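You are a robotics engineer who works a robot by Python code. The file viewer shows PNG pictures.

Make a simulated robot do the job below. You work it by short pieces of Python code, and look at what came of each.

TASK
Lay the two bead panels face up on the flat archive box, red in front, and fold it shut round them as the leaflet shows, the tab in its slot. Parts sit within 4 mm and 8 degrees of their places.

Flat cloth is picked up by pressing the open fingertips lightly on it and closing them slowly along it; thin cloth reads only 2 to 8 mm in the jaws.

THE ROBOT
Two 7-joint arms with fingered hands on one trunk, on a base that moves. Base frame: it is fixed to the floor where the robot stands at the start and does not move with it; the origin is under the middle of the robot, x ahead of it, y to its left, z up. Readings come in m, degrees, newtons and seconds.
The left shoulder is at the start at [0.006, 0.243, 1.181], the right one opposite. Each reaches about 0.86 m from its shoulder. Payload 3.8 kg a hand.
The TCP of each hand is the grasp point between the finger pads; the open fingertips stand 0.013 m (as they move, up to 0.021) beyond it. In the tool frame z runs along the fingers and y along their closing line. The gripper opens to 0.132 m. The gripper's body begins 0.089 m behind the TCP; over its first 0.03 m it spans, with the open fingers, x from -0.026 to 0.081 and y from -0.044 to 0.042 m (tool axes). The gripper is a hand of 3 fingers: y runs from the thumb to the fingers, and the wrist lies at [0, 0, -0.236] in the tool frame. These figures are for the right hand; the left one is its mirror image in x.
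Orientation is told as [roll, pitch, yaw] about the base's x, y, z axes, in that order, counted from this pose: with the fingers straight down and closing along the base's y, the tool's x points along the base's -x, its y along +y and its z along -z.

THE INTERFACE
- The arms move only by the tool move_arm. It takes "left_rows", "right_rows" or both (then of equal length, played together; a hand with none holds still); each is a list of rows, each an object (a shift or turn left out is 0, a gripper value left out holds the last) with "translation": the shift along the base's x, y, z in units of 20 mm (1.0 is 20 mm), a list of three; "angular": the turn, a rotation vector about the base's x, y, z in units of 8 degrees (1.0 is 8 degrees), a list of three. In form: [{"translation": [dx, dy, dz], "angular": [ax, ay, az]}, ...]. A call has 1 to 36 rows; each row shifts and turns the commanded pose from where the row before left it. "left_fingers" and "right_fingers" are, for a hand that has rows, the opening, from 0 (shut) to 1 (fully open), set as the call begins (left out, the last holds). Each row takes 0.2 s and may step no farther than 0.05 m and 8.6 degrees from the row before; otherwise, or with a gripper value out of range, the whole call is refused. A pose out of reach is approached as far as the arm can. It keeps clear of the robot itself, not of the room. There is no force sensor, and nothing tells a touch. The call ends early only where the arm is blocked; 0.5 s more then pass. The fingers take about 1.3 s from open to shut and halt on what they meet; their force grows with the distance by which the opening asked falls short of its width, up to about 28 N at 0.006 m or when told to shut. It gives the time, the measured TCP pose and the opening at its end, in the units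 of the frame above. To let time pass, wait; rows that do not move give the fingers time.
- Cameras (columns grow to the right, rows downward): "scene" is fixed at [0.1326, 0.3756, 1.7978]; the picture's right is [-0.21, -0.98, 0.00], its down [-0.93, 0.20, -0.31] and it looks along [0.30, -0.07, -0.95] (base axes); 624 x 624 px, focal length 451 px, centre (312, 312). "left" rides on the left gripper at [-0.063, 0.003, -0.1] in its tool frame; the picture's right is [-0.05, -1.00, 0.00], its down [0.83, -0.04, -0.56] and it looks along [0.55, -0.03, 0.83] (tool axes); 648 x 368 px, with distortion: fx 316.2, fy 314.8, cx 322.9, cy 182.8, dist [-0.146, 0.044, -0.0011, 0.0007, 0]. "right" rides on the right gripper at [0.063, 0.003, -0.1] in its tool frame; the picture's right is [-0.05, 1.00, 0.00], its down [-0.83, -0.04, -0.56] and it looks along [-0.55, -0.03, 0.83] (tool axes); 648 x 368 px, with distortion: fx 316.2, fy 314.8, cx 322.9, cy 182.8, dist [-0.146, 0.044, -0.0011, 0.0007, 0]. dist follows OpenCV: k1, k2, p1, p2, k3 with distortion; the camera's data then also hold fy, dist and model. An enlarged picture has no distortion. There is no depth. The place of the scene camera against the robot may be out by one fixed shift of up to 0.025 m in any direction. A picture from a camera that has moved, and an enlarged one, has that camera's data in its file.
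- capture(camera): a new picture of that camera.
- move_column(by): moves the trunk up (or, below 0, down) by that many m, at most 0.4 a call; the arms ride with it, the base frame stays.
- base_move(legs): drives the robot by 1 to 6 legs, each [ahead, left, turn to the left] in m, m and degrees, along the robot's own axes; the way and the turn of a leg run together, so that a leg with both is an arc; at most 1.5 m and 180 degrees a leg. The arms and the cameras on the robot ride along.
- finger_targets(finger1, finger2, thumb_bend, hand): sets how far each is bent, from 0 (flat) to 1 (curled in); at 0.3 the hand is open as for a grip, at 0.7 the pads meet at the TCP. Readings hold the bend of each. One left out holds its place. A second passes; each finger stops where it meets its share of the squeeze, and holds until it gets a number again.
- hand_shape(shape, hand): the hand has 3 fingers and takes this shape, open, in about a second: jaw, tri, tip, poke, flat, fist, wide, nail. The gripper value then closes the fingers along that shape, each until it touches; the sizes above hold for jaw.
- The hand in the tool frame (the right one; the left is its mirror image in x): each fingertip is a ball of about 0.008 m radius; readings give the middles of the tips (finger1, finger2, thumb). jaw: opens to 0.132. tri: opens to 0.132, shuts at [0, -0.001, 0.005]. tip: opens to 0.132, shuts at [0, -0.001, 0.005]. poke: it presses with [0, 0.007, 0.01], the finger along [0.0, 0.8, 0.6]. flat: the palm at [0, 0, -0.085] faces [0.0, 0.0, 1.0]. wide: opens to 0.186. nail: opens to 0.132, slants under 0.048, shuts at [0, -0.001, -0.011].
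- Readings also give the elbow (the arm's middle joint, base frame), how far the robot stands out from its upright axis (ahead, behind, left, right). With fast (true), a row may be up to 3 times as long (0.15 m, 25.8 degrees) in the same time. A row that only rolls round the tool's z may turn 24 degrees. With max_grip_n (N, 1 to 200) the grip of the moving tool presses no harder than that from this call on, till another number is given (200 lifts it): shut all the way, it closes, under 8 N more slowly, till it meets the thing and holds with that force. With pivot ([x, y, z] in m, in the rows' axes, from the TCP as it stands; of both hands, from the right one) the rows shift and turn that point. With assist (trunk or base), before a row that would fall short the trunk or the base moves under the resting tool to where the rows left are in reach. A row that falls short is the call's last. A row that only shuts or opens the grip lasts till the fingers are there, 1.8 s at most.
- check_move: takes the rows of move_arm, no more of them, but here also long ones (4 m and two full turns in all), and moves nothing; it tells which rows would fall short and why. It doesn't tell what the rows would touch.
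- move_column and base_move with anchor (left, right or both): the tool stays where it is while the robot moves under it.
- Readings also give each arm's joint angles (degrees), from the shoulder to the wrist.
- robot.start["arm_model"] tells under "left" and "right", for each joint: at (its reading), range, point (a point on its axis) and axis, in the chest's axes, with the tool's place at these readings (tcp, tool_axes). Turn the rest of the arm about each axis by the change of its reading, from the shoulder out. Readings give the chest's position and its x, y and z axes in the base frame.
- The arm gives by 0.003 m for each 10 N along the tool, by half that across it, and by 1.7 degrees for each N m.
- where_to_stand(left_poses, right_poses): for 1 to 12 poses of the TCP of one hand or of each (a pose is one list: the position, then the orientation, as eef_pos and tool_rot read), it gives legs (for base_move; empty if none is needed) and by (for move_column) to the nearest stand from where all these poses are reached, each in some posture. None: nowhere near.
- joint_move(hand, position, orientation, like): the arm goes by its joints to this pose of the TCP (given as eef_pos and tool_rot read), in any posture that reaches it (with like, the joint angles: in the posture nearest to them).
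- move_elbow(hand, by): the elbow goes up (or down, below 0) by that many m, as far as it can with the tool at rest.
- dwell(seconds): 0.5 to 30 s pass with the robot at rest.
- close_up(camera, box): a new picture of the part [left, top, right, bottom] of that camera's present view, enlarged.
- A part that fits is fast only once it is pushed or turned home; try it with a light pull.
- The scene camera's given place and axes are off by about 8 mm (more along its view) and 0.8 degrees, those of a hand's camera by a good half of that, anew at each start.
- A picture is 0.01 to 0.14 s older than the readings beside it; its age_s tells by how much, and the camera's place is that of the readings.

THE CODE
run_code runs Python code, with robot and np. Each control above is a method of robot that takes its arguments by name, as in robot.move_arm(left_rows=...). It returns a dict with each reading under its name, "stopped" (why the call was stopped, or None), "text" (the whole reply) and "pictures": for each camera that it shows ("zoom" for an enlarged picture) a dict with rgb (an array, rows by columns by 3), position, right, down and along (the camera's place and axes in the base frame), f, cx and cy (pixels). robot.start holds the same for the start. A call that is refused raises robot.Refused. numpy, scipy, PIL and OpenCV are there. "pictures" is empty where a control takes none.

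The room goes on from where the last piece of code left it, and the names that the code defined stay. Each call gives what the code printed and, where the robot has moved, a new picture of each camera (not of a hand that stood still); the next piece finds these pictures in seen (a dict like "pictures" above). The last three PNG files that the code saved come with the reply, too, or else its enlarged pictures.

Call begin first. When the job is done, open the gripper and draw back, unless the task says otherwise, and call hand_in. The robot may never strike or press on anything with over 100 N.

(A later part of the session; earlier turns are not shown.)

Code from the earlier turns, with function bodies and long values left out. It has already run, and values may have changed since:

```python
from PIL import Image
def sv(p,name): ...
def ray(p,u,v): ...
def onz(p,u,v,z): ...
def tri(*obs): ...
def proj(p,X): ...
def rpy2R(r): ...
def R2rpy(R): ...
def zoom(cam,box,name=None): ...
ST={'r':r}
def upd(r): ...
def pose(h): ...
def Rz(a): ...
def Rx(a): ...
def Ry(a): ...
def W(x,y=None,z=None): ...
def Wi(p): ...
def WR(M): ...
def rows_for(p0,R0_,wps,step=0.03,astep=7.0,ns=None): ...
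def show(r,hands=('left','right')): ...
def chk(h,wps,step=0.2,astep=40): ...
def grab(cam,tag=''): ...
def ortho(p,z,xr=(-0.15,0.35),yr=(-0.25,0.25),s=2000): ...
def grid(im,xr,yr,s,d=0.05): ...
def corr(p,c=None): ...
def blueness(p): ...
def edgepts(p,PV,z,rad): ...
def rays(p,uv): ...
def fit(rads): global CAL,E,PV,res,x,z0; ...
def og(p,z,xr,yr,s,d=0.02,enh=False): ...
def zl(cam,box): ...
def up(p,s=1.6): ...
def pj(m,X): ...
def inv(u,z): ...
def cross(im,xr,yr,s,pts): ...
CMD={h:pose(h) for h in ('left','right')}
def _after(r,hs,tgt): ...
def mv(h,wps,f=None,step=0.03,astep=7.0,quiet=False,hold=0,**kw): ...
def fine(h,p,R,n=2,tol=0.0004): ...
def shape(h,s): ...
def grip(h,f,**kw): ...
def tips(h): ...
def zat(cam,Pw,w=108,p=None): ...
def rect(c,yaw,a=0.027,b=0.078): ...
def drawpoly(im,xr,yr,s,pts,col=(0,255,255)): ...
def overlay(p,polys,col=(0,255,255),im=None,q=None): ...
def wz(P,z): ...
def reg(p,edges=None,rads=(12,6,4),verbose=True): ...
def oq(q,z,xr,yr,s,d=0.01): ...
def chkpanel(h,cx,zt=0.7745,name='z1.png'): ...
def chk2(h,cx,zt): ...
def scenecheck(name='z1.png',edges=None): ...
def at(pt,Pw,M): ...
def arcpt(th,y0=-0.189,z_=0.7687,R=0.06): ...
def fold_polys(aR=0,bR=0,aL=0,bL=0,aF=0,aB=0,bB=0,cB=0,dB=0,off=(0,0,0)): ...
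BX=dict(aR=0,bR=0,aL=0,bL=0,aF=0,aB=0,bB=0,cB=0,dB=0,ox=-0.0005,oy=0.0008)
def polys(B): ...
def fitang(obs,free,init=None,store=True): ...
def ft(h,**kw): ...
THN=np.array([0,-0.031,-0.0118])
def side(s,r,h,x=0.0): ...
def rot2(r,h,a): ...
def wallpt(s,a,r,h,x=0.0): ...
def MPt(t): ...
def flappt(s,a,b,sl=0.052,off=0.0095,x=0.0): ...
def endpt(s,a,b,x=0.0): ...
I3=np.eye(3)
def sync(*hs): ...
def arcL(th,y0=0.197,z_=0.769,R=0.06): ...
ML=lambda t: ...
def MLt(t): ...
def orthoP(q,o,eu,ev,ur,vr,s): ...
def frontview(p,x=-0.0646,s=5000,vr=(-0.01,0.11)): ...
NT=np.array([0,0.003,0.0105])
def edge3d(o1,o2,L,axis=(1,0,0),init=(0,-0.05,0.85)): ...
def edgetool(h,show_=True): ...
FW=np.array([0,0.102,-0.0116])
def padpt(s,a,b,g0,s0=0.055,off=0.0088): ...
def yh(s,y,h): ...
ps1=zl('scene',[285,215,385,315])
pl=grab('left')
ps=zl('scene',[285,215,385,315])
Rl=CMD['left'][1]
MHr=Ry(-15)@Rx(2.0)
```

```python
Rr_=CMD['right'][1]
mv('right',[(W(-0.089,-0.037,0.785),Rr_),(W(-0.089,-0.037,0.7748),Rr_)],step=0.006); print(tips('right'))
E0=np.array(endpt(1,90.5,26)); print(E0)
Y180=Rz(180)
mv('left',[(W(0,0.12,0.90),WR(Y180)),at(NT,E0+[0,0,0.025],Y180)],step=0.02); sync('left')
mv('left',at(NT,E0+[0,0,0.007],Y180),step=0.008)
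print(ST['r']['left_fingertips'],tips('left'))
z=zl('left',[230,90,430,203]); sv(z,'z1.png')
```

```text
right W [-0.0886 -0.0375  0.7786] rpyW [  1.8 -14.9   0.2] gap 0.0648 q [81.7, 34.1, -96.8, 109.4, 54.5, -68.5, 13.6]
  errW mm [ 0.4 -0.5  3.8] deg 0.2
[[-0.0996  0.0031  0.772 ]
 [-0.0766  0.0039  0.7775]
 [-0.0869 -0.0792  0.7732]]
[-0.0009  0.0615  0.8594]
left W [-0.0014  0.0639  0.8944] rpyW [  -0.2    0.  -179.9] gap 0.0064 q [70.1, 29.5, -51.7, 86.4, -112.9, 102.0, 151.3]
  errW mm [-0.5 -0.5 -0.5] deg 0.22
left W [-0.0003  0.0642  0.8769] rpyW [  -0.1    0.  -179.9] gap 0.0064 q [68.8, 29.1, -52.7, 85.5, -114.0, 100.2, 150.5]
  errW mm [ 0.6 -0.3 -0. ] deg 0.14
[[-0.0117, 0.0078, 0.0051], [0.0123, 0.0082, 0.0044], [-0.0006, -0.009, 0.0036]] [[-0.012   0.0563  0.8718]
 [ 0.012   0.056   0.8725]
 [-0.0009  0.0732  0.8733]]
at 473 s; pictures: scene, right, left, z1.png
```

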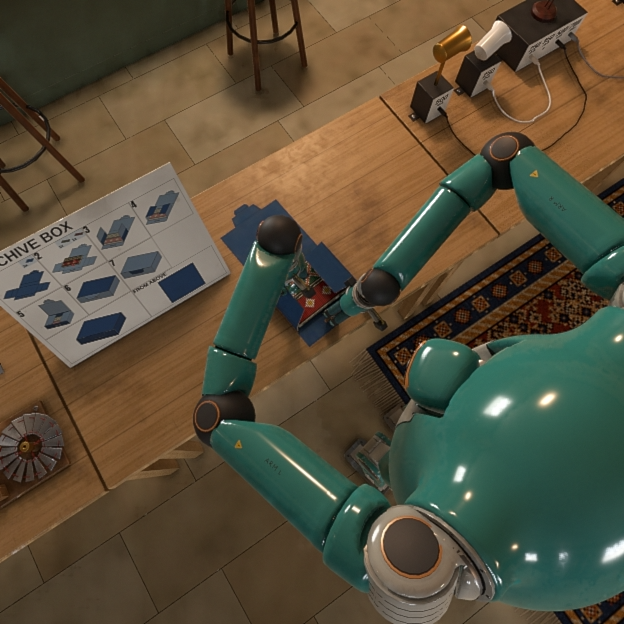

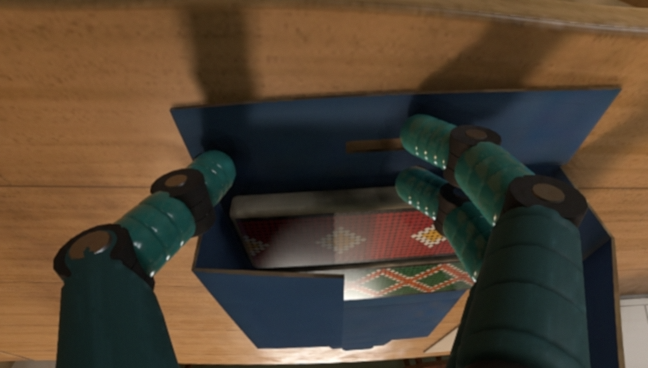

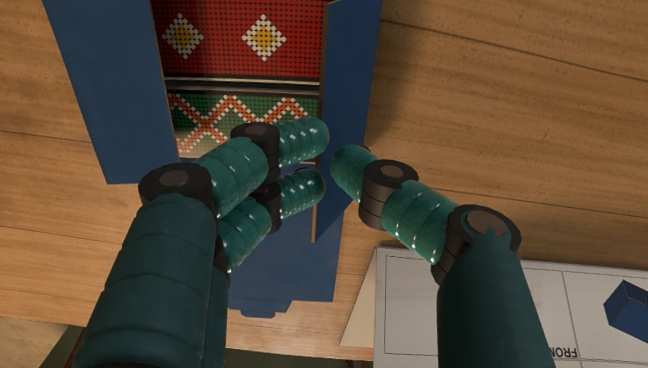

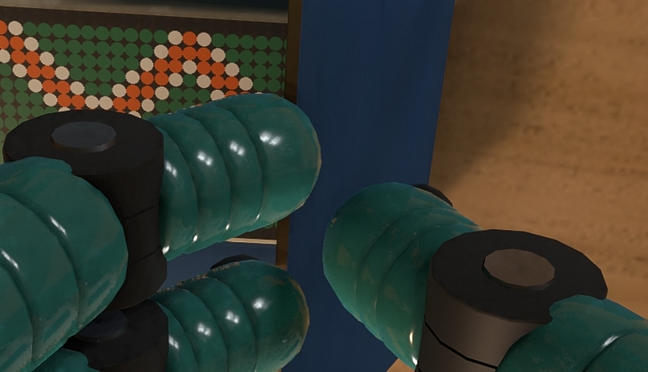

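```python
NT2=np.array([0,0.0017,0.0105])
mv('left',[at(NT2,endpt(1,a,b),Y180) for a,b in ((90.5,26),(90,33),(89,40),(88,47),(87,54),(86,61),(85,68),(85,75),(85,81))],step=0.004)
pr=grab('right'); z=zl('left',[230,90,430,203]); sv(z,'z1.png')
Image.fromarray(frontview(pr)).save('z2.png')
```

```text
left W [0.0006 0.035  0.8322] rpyW [  -0.1    0.  -179.9] gap 0.0045 q [67.6, 23.6, -56.2, 79.3, -117.8, 95.4, 150.2]
  errW mm [ 1.5 -0.6  1.4] deg 0.14
at 477 s; pictures: scene, left, z1.png, z2.png
```

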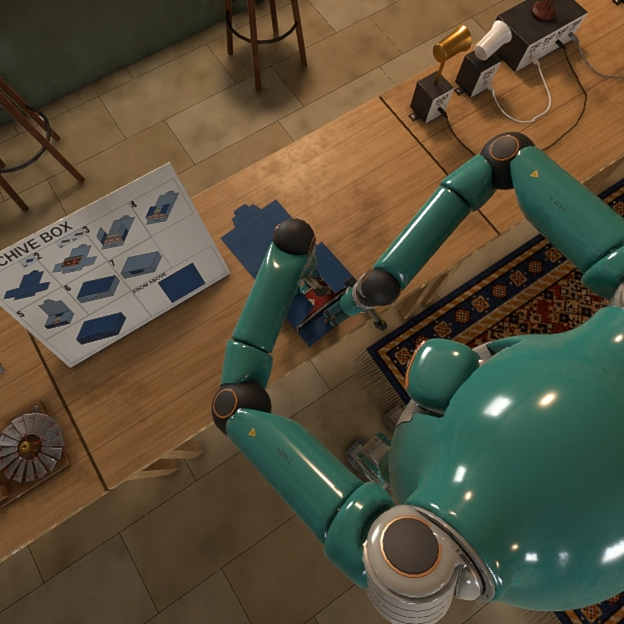

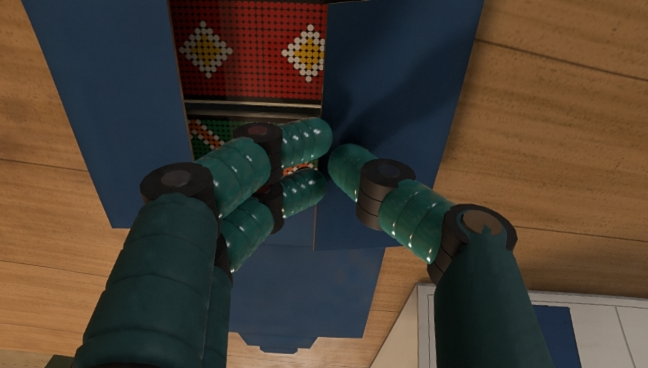

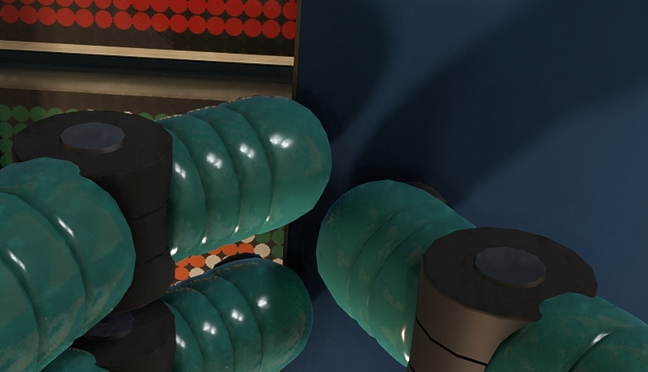

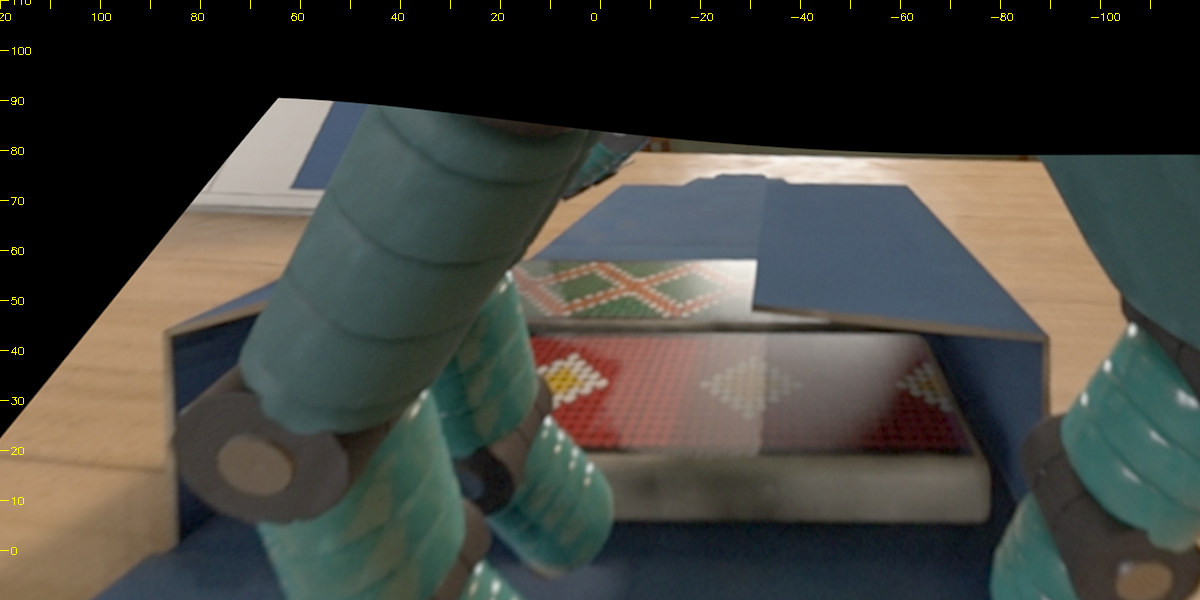

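```python
mv('left',[(W(0,0.037,0.85),WR(Y180)),(W(0,0.045,0.88),WR(Y180)),(W(0,0.08,0.90),WR(Y180)),(W(0,0.15,0.89),WR(Y180))],step=0.012); sync('left')
shape('left','jaw'); grip('left',1.0); shape('left','wide'); grip('left',1.0)
pr=grab('right'); Image.fromarray(frontview(pr)).save('z2.png')
mv('left',[at(FW,yh(1,0.052,0.105),Y180),at(FW,yh(1,0.048,0.092),Y180)],step=0.012)
ps=zl('scene',[250,250,350,350]); sv(ps,'z1.png')
```

```text
left W [-0.0003  0.1497  0.8896] rpyW [  -0.1    0.  -179.9] gap 0.006 q [64.9, 41.0, -49.1, 92.1, -110.5, 100.5, 144.9]
  errW mm [-0.3 -0.3 -0.4] deg 0.14
left gap 0.1312 bend [0.3, 0.3, 0.31] tips [[-0.0122, 0.0741, 0.0049], [0.0122, 0.0744, 0.005], [-0.0004, -0.0753, 0.0034]]
left gap 0.1856 bend [0.02, 0.02, 0.0] tips [[-0.0123, 0.102, -0.0126], [0.0125, 0.1018, -0.0119], [0.0004, -0.1022, -0.0152]]
left W [0.0001 0.1509 0.8415] rpyW [  -0.1    0.  -179.9] gap 0.1856 q [61.6, 39.5, -51.7, 89.6, -114.1, 95.8, 143.2]
  errW mm [ 1.   0.7 -0.4] deg 0.14
at 485 s; pictures: scene, left, z2.png, z1.png
```

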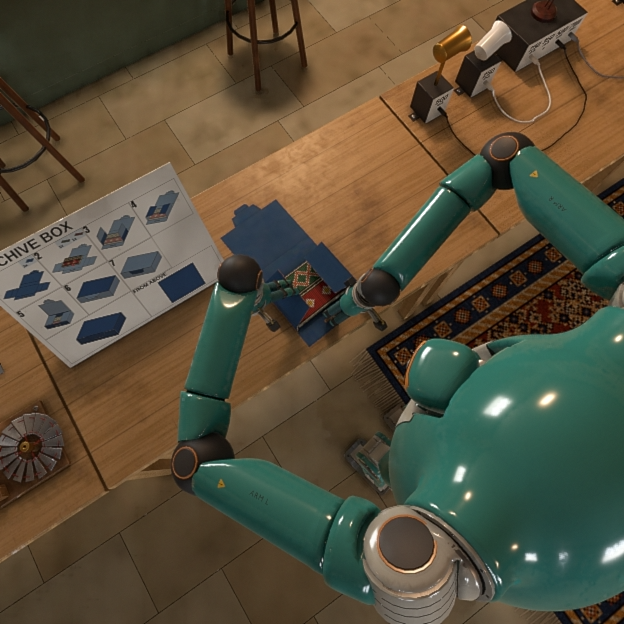

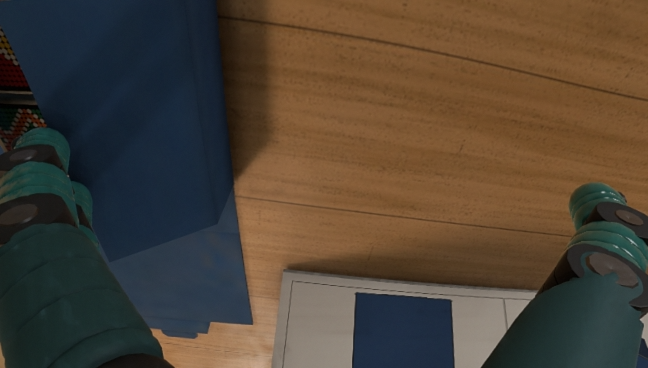

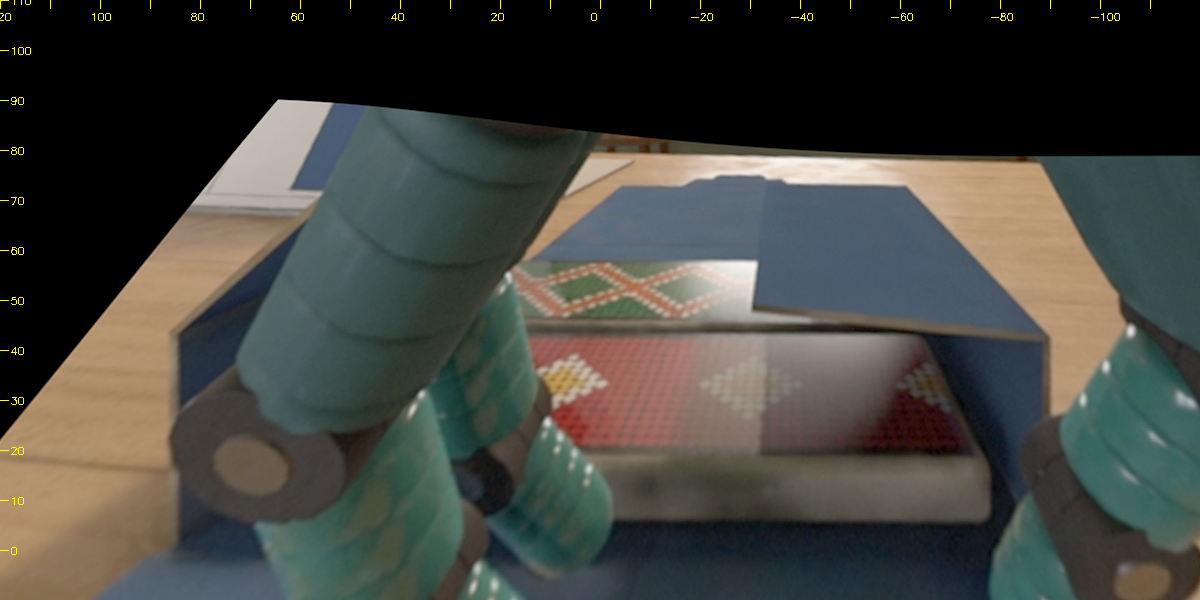

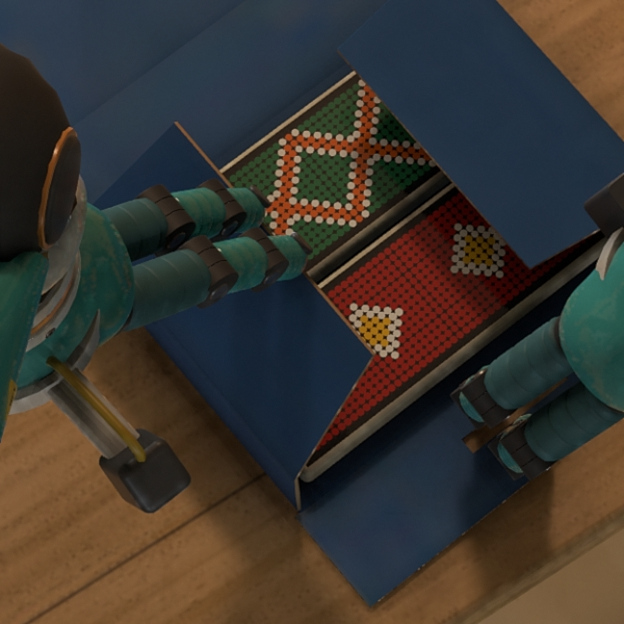

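```python
mv('left',[at(FW,yh(1,y,h),Y180) for y,h in ((0.053,0.090),(0.051,0.085),(0.042,0.074),(0.032,0.061),(0.025,0.050),(0.023,0.042),(0.028,0.038),(0.033,0.035),(0.036,0.033),(0.040,0.0315))],step=0.004)
ps1=zl('scene',[250,250,350,350]); sv(ps1,'z1.png'); print(tips('left'))
pr=grab('right'); Image.fromarray(frontview(pr)).save('z2.png')
```

```text
left W [-0.0001  0.1413  0.7823] rpyW [   0.3    0.  -179.7] gap 0.1854 q [58.2, 35.9, -54.9, 84.1, -118.4, 89.3, 141.3]
  errW mm [ 0.9 -0.8  0.9] deg 0.42
[[-0.0111  0.0402  0.795 ]
 [ 0.0124  0.0378  0.7955]
 [-0.0002  0.2436  0.797 ]]
at 491 s; pictures: scene, left, z1.png, z2.png
```

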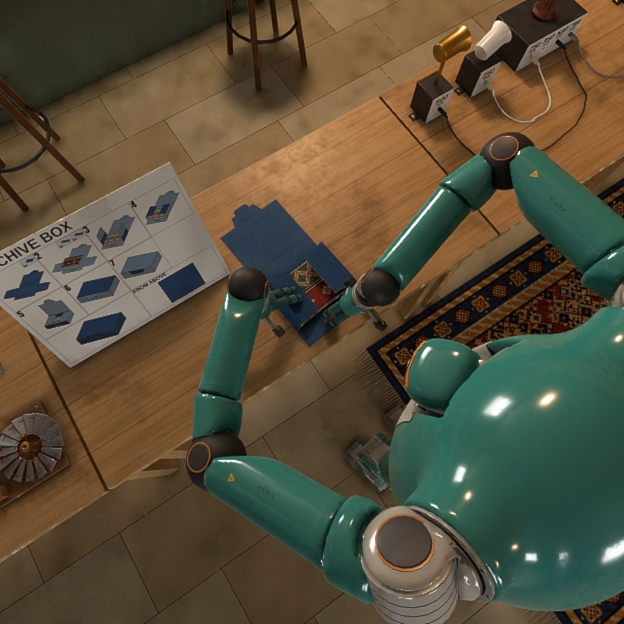

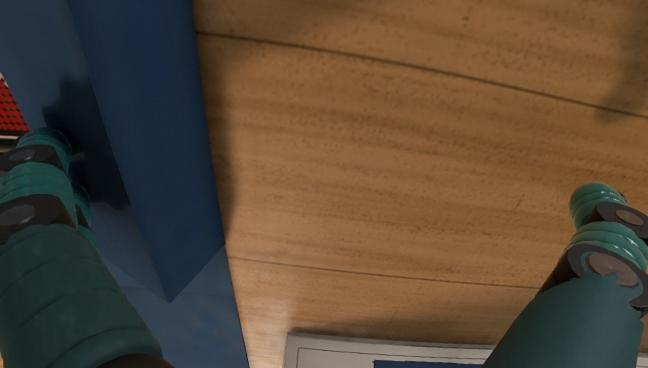

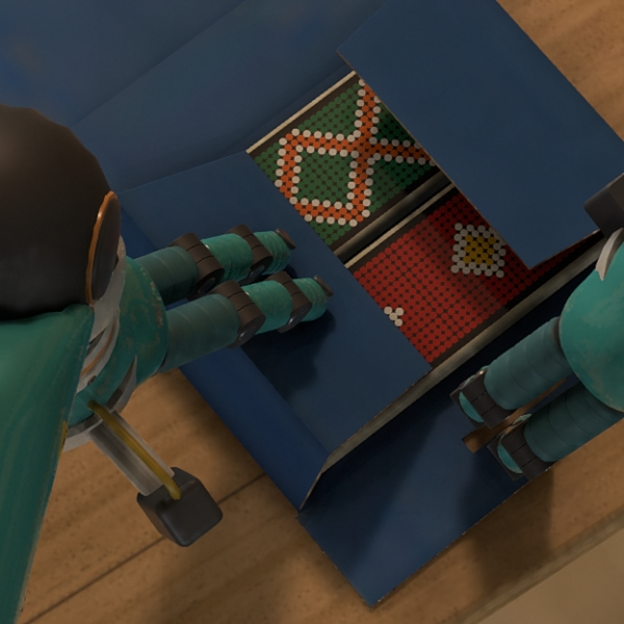

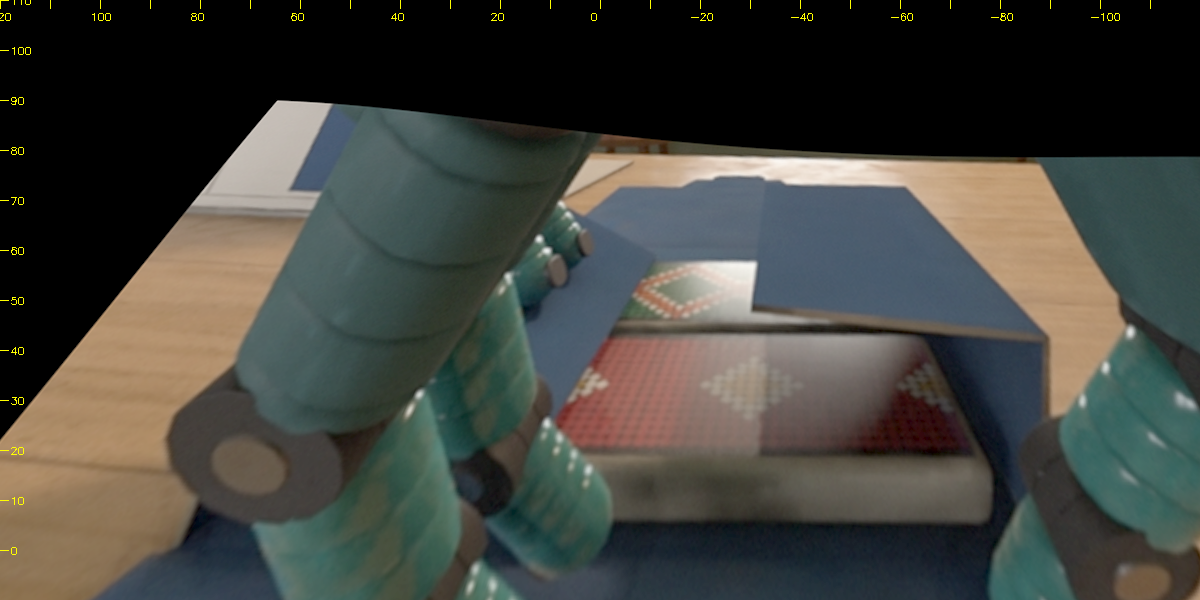

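```python
fitang([(ps1,'Lf',3,430,368),(ps1,'Lf',2,247,152),(ps1,'Lw',3,331,453),(ps1,'F',3,372,607),(ps1,'Lw',0,301,510)],['aL','bL','ox','oy'],dict(aL=105,bL=90),store=False)
mv('left',[at(FW,yh(1,y,h),Y180) for y,h in ((0.045,0.0325),(0.050,0.034),(0.054,0.0355))],step=0.003)
ps1=zl('scene',[250,250,350,350]); sv(ps1,'z1.png'); print(tips('left'))
pr=grab('right'); Image.fromarray(frontview(pr)).save('z2.png')
```

```text
{'aL': 111.2, 'bL': 93.9, 'ox': 0.1, 'oy': -0.4} res mm [ 0.8  0.1 -1.  -0.1  0.3  0.1 -0.1 -0.1 -0.1 -0.1]
left W [0.0006 0.1568 0.785 ] rpyW [   0.3   -0.  -179.8] gap 0.186 q [57.7, 37.9, -54.3, 85.0, -117.7, 89.3, 140.1]
  errW mm [ 1.5  0.6 -0.4] deg 0.36
[[-0.0113  0.0528  0.7991]
 [ 0.0131  0.0528  0.8   ]
 [ 0.0006  0.2591  0.7997]]
at 493 s; pictures: scene, left, z1.png, z2.png
```

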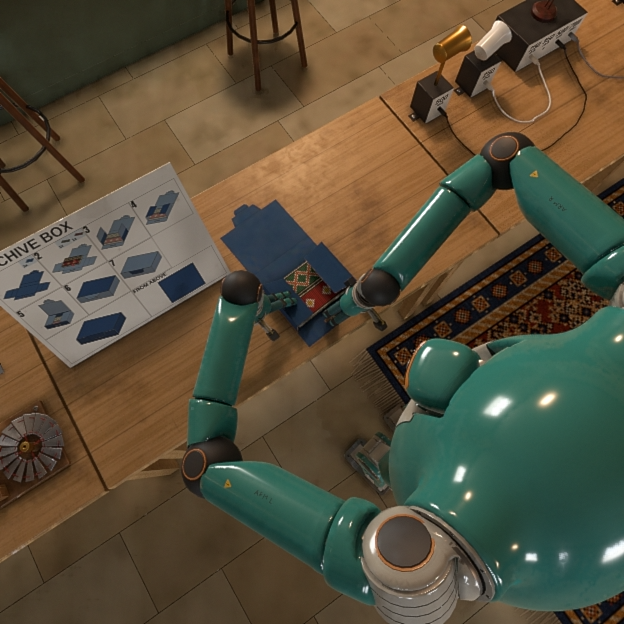

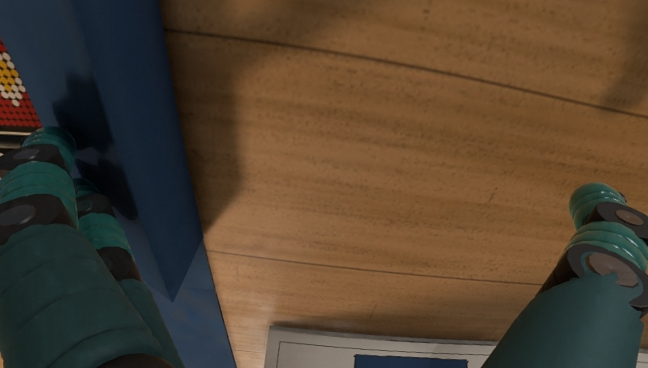

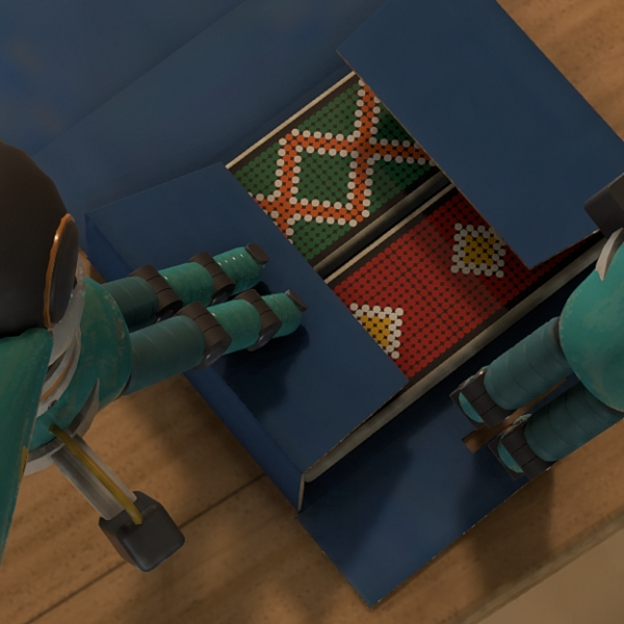

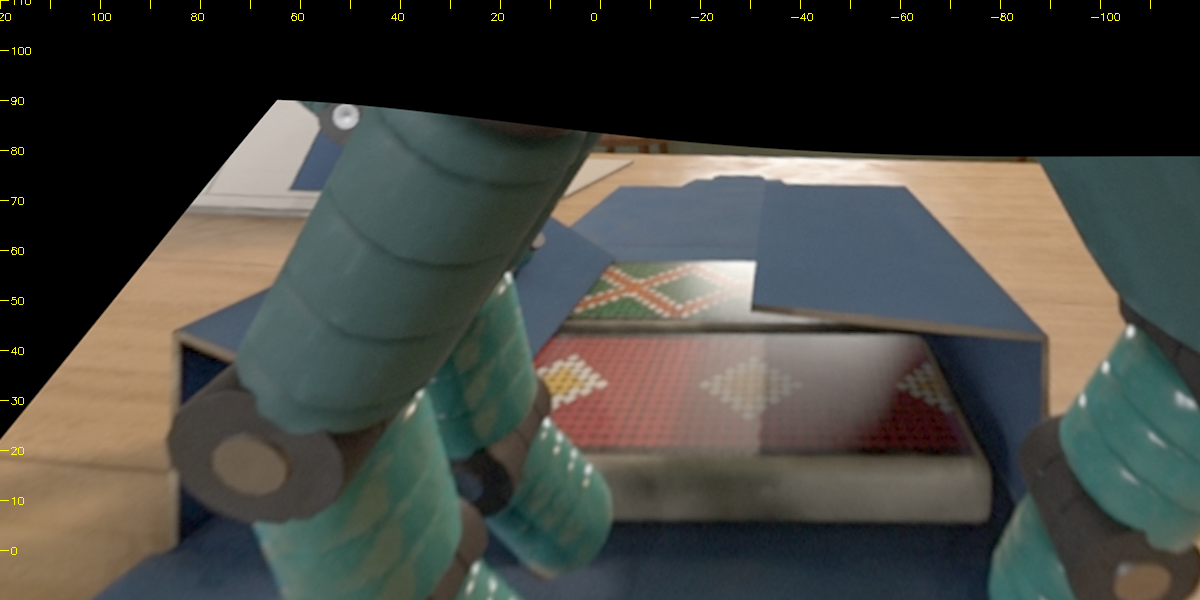

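```python
fitang([(ps1,'Lf',3,406,382),(ps1,'Lf',2,222,163),(ps1,'Lw',3,303,474),(ps1,'F',3,372,607),(ps1,'Lw',0,301,510)],['aL','bL','ox','oy'],dict(aL=95,bL=110),store=False)
r=upd(robot.dwell(seconds=10))
mv('left',[at(FW,yh(1,y,h),Y180) for y,h in ((0.053,0.042),(0.052,0.05),(0.052,0.06),(0.06,0.08),(0.14,0.13))],step=0.008); sync('left')
mv('right',[(W(-0.091,-0.037,0.80),Rr_),(W(-0.135,-0.02,0.81),WR(Ry(-20)))],step=0.01); sync('right')
grip('right',1.0)
mv('right',[(W(-0.135,0.0,0.80),WR(Ry(-20)))],step=0.01)
pf=zl('right',[60,60,590,361])
Image.fromarray(frontview(pf,vr=(-0.01,0.07))).save('z1.png')
```

```text
{'aL': 93.4, 'bL': 107.8, 'ox': -0.0, 'oy': -0.4} res mm [ 0.9 -0.  -0.9  0.1  0.  -0.1 -0.  -0.   0.  -0. ]
left W [0.002  0.2418 0.8814] rpyW [   0.1    0.1 -179.9] gap 0.186 q [59.5, 52.3, -46.4, 93.2, -107.9, 96.8, 135.0]
  errW mm [ 3.  -0.4  1.5] deg 0.17
right W [-0.1352 -0.0199  0.814 ] rpyW [  0.5 -20.3  -0.4] gap 0.0655 q [84.7, 29.7, -96.9, 120.2, 49.8, -80.4, 27.9]
  errW mm [-0.2  0.1  4. ] deg 0.6
right gap 0.1316 bend [0.3, 0.3, 0.29] tips [[0.0119, 0.0747, 0.0063], [-0.012, 0.0739, 0.0048], [0.0002, -0.0752, 0.0048]]
right W [-0.134  -0.0003  0.798 ] rpyW [ -0.2 -20.    0.4] gap 0.1316 q [83.8, 25.6, -97.1, 115.4, 49.9, -80.1, 26.9]
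  errW mm [ 1.  -0.3 -2. ] deg 0.38
at 513 s; pictures: scene, right, left, z1.png
```

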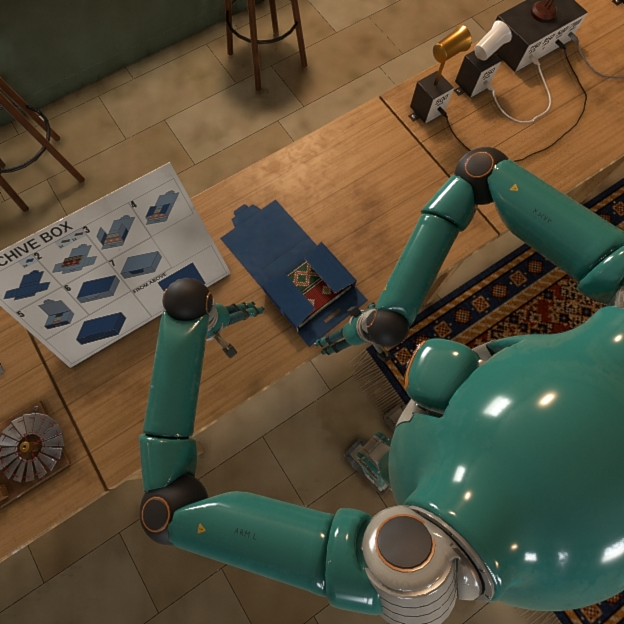

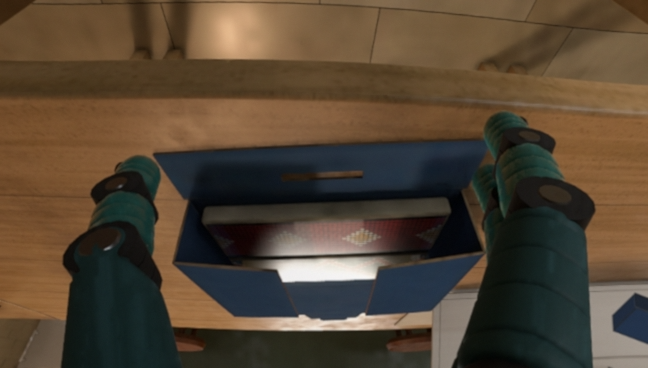

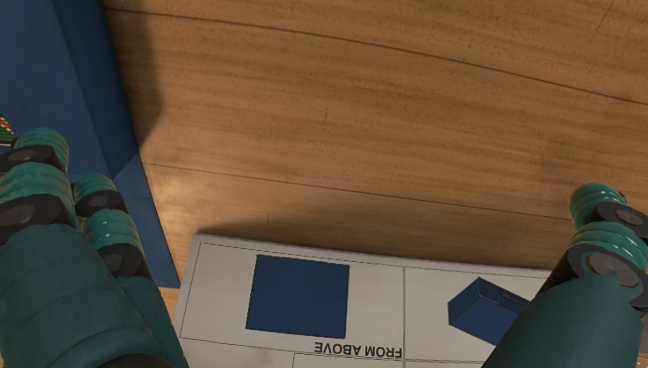

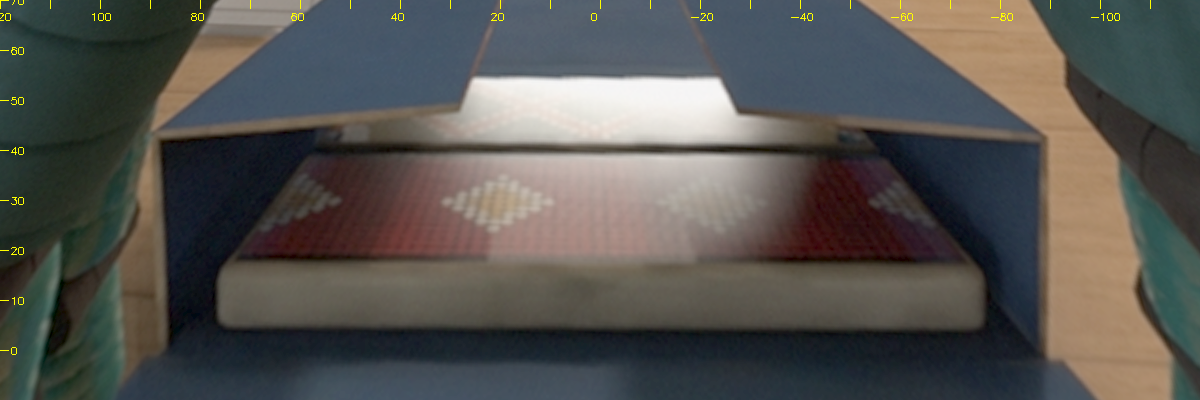

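```python
BX.update(aR=90.3,bR=88,aL=88.2,bL=89.3)
mv('right',[(W(-0.135,0.0,0.87),WR(Ry(-20))),(W(-0.05,-0.25,0.90),WR(Rz(45)))],step=0.025); sync('right')
x=scenecheck(edges=[0,1,7,8,9,18,19,25]); BX['ox'],BX['oy']=x[0],x[1]
def P6(pr): return list(map(float,pr[0]))+list(map(float,R2rpy(pr[1])))
M90=Ry(3.5)@Rz(90)
rp=[P6(at(THN,(0.262,-0.064,0.769),M90)),P6(at(THN,(0.20,-0.064,0.88),M90))]
lp=[P6((W(-0.09,0.0,0.774),WR(Rz(170))))]
print(robot.where_to_stand(left_poses=lp,right_poses=rp)['text'])
chk('right',[(W(0.1,-0.1,0.86),WR(M90)),at(THN,(0.262,-0.064,0.769),M90)])
print(ST['r']['text'])
```

```text
right W [-0.0492 -0.2496  0.8975] rpyW [ 0.1  0.2 45.1] gap 0.1316 q [90.1, 70.3, -93.3, 110.0, 92.7, -68.9, -76.8]
  errW mm [ 0.8  0.4 -2.5] deg 0.24
reg scene 46 dx,dy mm [-0.6  0.3] yaw -0.12 dz 0.1 med 0.05
legs: [[0.15, 0.075, 0.0]]
by: -0.1
right hand would fall short: row 3 (row 3: the arm is stretched; short by 0.13 m and 0.0 degrees; the last pose is in reach with the trunk moved by -0.3 m; with assist the robot looks for a place from which the rows are in reach)
right fingertips at the last pose, as now bent (base frame): [[0.676, 0.296, 0.757], [0.665, 0.317, 0.758], [0.803, 0.374, 0.75]]
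t: 516.0
left_eef_pos: [0.3958, 0.5099, 0.8812]
left_tool_rot: [0.1, 0.1, -153.1]
left_finger_gap: 0.186
left_shape: wide
left_bend: [0.02, 0.07, 0.0]
left_fingertips: [[-0.0132, 0.1017, -0.0126], [0.0116, 0.0963, -0.0055], [0.0004, -0.1022, -0.0152]]
left_joint angles: [59.5, 52.2, -46.5, 93.2, -107.9, 96.8, 135.0]
left_elbow: [0.1053, 0.5747, 1.0921]
right_eef_pos: [0.5713, 0.0485, 0.8975]
right_tool_rot: [0.1, 0.2, 71.9]
right_finger_gap: 0.1316
right_shape: jaw
right_bend: [0.3, 0.3, 0.28]
right_fingertips: [[0.0119, 0.0747, 0.0063], [-0.012, 0.0739, 0.0048], [0.0002, -0.0752, 0.0048]]
right_joint angles: [90.1, 70.3, -93.3, 110.0, 92.7, -68.9, -76.8]
right_elbow: [0.518, -0.2217, 1.24]
right joints allow a turn about the tool's z of: [250.0, -90.0]
trunk travel left (down, up): [-0.482, 0.0]
robot x, y, heading: [0.0787, 0.0679, 28.0]
stands out: [0.536, 0.28, 0.513, 0.543]
chest position: [0.0654, 0.0607, 1.1835]
chest axes: [[0.8761, 0.4666, -0.1213], [-0.47, 0.8826, 0.0], [0.1071, 0.057, 0.9926]]
at 516 s; pictures: scene, right, z1.png
```

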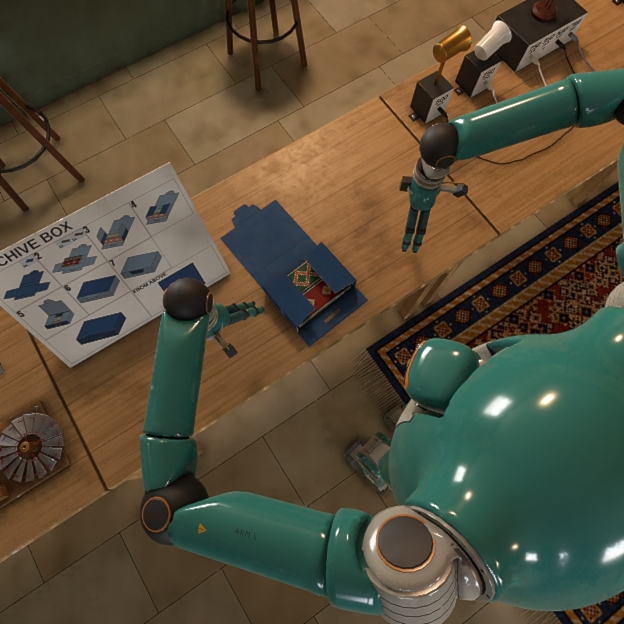

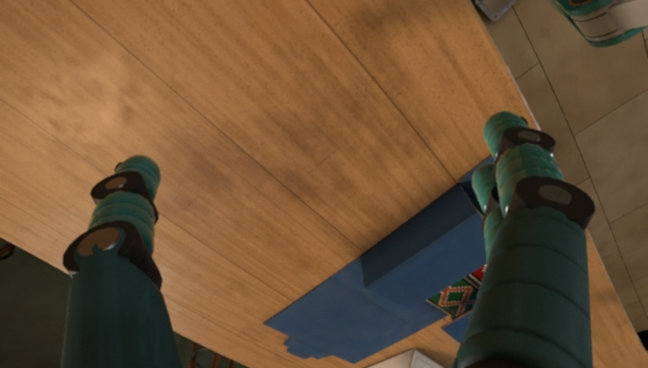

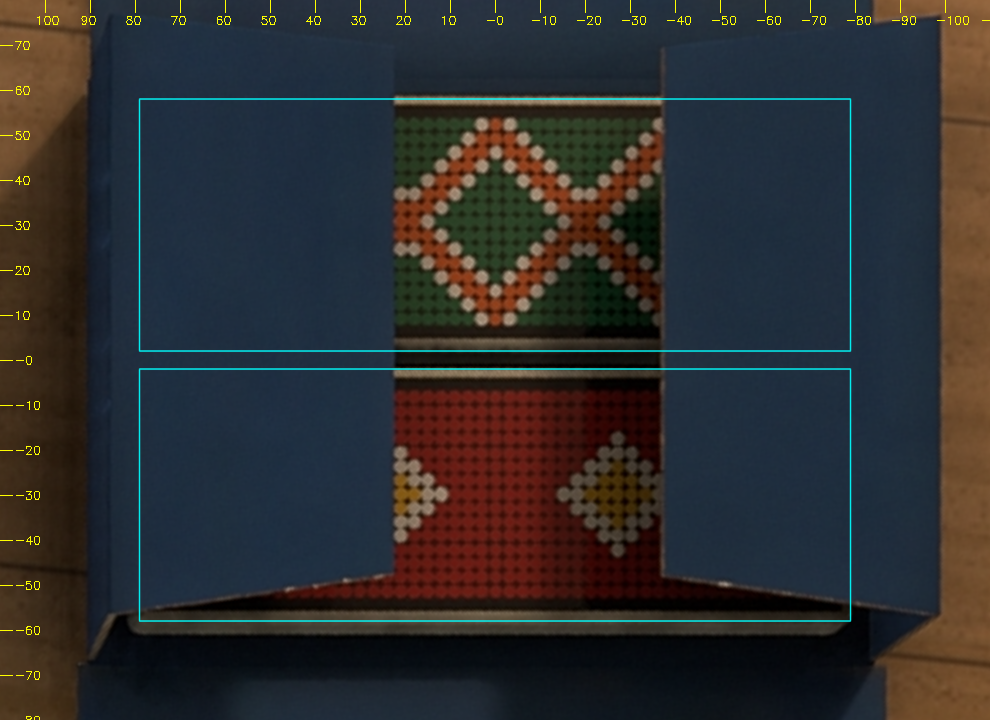

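```python
shape('left','jaw'); grip('left',1.0)
mv('left',[(W(0.04,0.12,0.90),WR(Y180)),(W(0.094,0.0,0.87),WR(Y180)),(W(0.094,0.0,0.79),WR(Y180))],step=0.02); sync('left')
mv('left',(W(0.094,0.0,0.7708),WR(Y180)),step=0.005); print(tips('left'))
ft('right',finger1=0.7,finger2=0.7,thumb_bend=0.62); r=upd(robot.dwell(seconds=0.7)); print(r['right_fingertips'])
FN=np.array([0,0.0085,0.0047]); MF=Ry(-17)@Rz(90)
mv('right',[(W(-0.12,-0.15,0.86),WR(Ry(-10)@Rz(80))),at(FN,(-0.125,-0.0,0.83),MF),at(FN,(-0.125,0.0,0.785),MF)],step=0.02); sync('right')
for z in (0.775,0.772,0.770,0.7685):
    r=mv('right',at(FN,(-0.125,0,z),MF),quiet=True,step=0.008); t=tips('right')
    print(z,t[:,2],t[:,0],t[:,1])
z=zl('right',[270,90,470,203]); sv(z,'z1.png')
```

```text
left gap 0.1315 bend [0.3, 0.3, 0.29] tips [[-0.0113, 0.0751, 0.0052], [0.0121, 0.0743, 0.0045], [-0.0002, -0.0748, 0.0047]]
left W [0.0922 0.     0.7897] rpyW [   0.1    0.  -180. ] gap 0.1314 q [81.4, 1.0, -57.9, 21.2, -114.6, 78.6, 122.9]
  errW mm [-1.8  0.  -0.3] deg 0.1
!! None ['left hand out of reach, approached as far as the arm can: row 3 (row 3: the arm is stretched; short by 0.005 m and 0.0 degrees)']
left W [0.091  0.0007 0.7805] rpyW [   0.1    0.  -180. ] gap 0.1314 q [82.1, -2.6, -52.8, 13.2, -118.9, 76.6, 118.7]
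  errW mm [-3.   0.7  9.7] deg 0.1
[[ 0.0797 -0.0744  0.7754]
 [ 0.1031 -0.0736  0.7761]
 [ 0.0908  0.0755  0.7757]]
{'finger1': 0.7, 'finger2': 0.7, 'thumb_bend': 0.62} [[0.0128, 0.0127, 0.0071], [-0.0115, 0.012, 0.0062], [0.001, -0.0327, 0.0087]] [0.66, 0.67, 0.62] None
[[0.0125, 0.0094, 0.0053], [-0.0118, 0.0076, 0.0048], [0.0004, -0.0227, 0.0036]]
right W [-0.1191 -0.0013  0.7912] rpyW [-17.3   0.3  90.3] gap 0.0185 q [87.8, 25.6, -100.7, 111.1, 55.2, -72.5, -65.2]
  errW mm [-0.8 -1.3 -0.8] deg 0.52
0.775 [0.7743 0.7753 0.7853] [-0.1259 -0.1242 -0.0956] [-0.0093  0.015   0.0027]
0.772 [0.7705 0.7715 0.7815] [-0.1247 -0.1231 -0.0945] [-0.0113  0.013   0.0008]
0.77 [0.7686 0.7696 0.7795] [-0.1262 -0.1246 -0.0959] [-0.0124  0.0119 -0.0004]
0.7685 [0.7673 0.7683 0.7782] [-0.1261 -0.1245 -0.0959] [-0.0103  0.014   0.0017]
at 530 s; pictures: scene, right, left, z1.png
```

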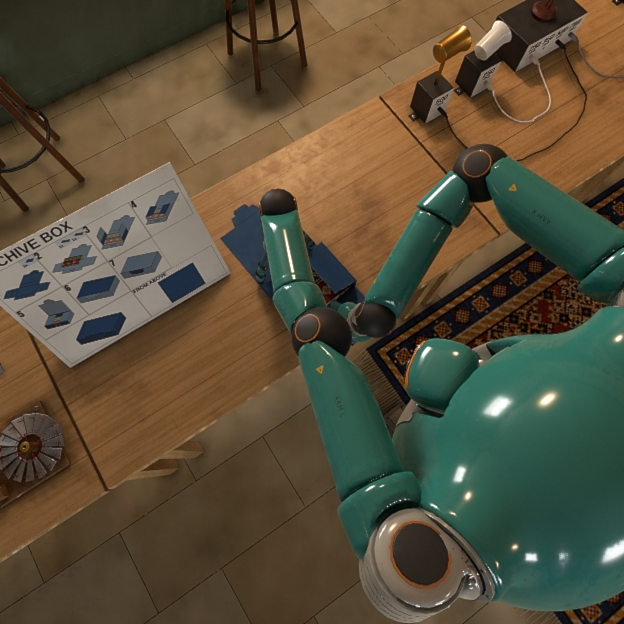

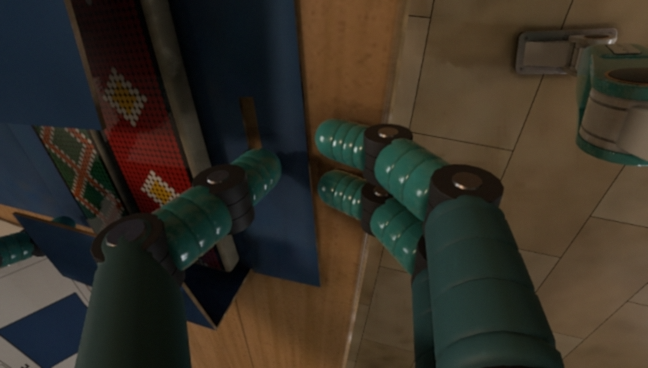

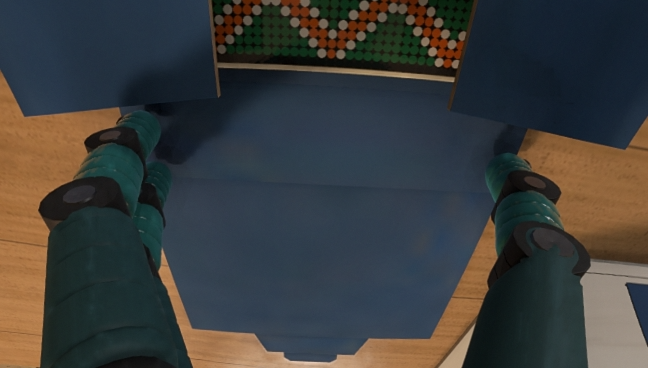

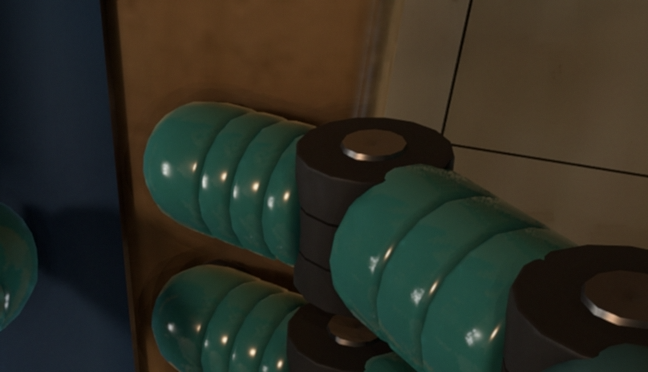

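```python
mv('right',at(FN,(-0.125,0,0.80),MF),quiet=True); mv('left',(W(0.09,0,0.81),WR(Y180)),quiet=True)
r=upd(robot.move_column(by=-0.12,anchor='both')); sync('left','right'); show(r); print(r['chest position'],r['chest axes'],r['stands out'],r['trunk travel left (down, up)'])
print(Wi(r['chest position']))
```

```text
left W [0.0905 0.001  0.8123] rpyW [   0.1    0.2 -179.9] gap 0.1314 q [99.6, 25.6, -49.4, 72.6, -113.0, 105.0, 149.7]
right W [-0.1175  0.001   0.8078] rpyW [-17.1  -0.2  89.9] gap 0.0185 q [115.8, 36.3, -82.6, 131.1, 71.6, -91.7, -57.7]
[0.1186, 0.0894, 1.0604] [[0.7787, 0.4147, -0.4708], [-0.47, 0.8827, 0.0], [0.4155, 0.2213, 0.8823]] [0.619, 0.28, 0.315, 0.337] [-0.362, 0.12]
[-0.4348 -0.009   1.0604]
at 534 s; pictures: scene, right, left
```

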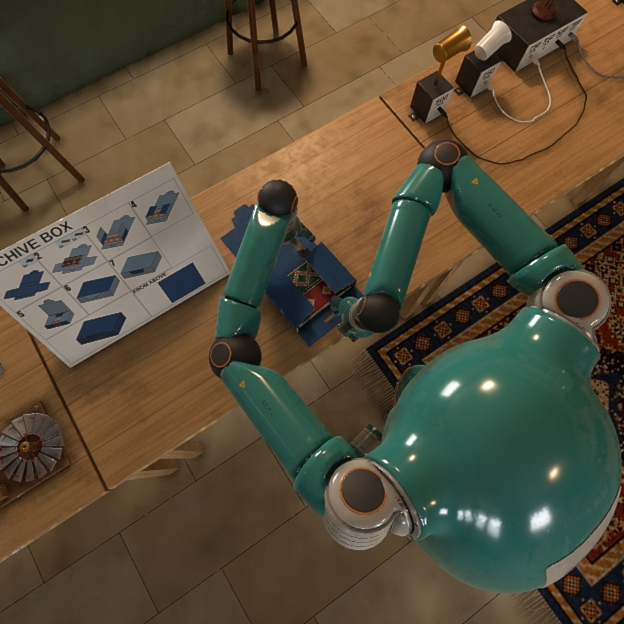

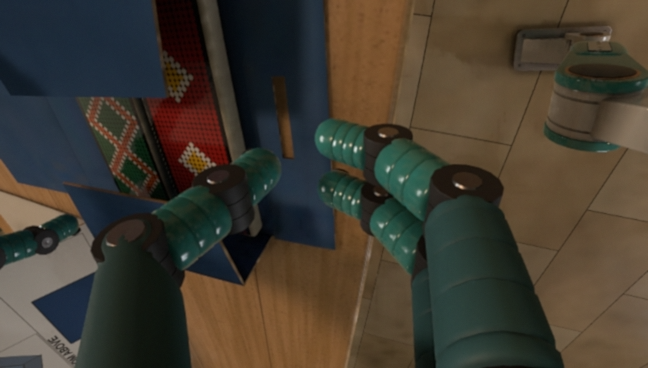

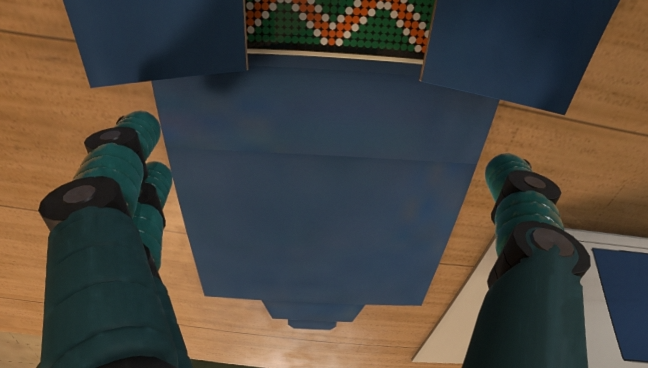

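```python
mv('left',(W(0.092,0.0,0.785),WR(Y180)),step=0.01); sync('left')
mv('left',(W(0.092,0.0,0.7705),WR(Y180)),step=0.005); print(tips('left'))
mv('right',at(FN,(-0.125,0,0.78),MF),step=0.01); sync('right')
for z in (0.772,0.770,0.768,0.7665):
    r=mv('right',at(FN,(-0.125,0,z),MF),quiet=True,step=0.008); t=tips('right')
    print(z,t[:,2],t[:,0],t[:,1])
```

```text
left W [ 0.0934 -0.0003  0.7825] rpyW [  0.1  -0.  179.5] gap 0.1314 q [97.6, 24.8, -50.9, 71.2, -114.5, 102.1, 148.3]
  errW mm [ 1.4 -0.3 -2.5] deg 0.51
left W [0.0923 0.0004 0.7745] rpyW [   0.    -0.1 -180. ] gap 0.1314 q [96.8, 24.6, -51.3, 70.9, -114.9, 101.3, 148.6]
  errW mm [0.3 0.4 4. ] deg 0.1
[[ 0.081  -0.0747  0.7693]
 [ 0.1043 -0.0755  0.7699]
 [ 0.0921  0.0752  0.7698]]
right W [-0.1179  0.0006  0.7868] rpyW [-17.1  -0.2  89.9] gap 0.0185 q [113.6, 35.5, -85.0, 130.5, 67.9, -90.7, -57.4]
  errW mm [ 0.4  0.6 -0.2] deg 0.25
0.772 [0.7728 0.7725 0.7823] [-0.1253 -0.1254 -0.0967] [-0.0129  0.0118 -0.0004]
0.77 [0.7702 0.7699 0.7798] [-0.125  -0.1251 -0.0965] [-0.0139  0.0108 -0.0014]
0.768 [0.7691 0.7691 0.7787] [-0.1249 -0.1237 -0.0963] [-0.0152  0.0091 -0.0027]
0.7665 [0.7682 0.7669 0.7771] [-0.1241 -0.126  -0.0974] [-0.0123  0.0112 -0.0009]
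at 540 s; pictures: scene, right, left
```

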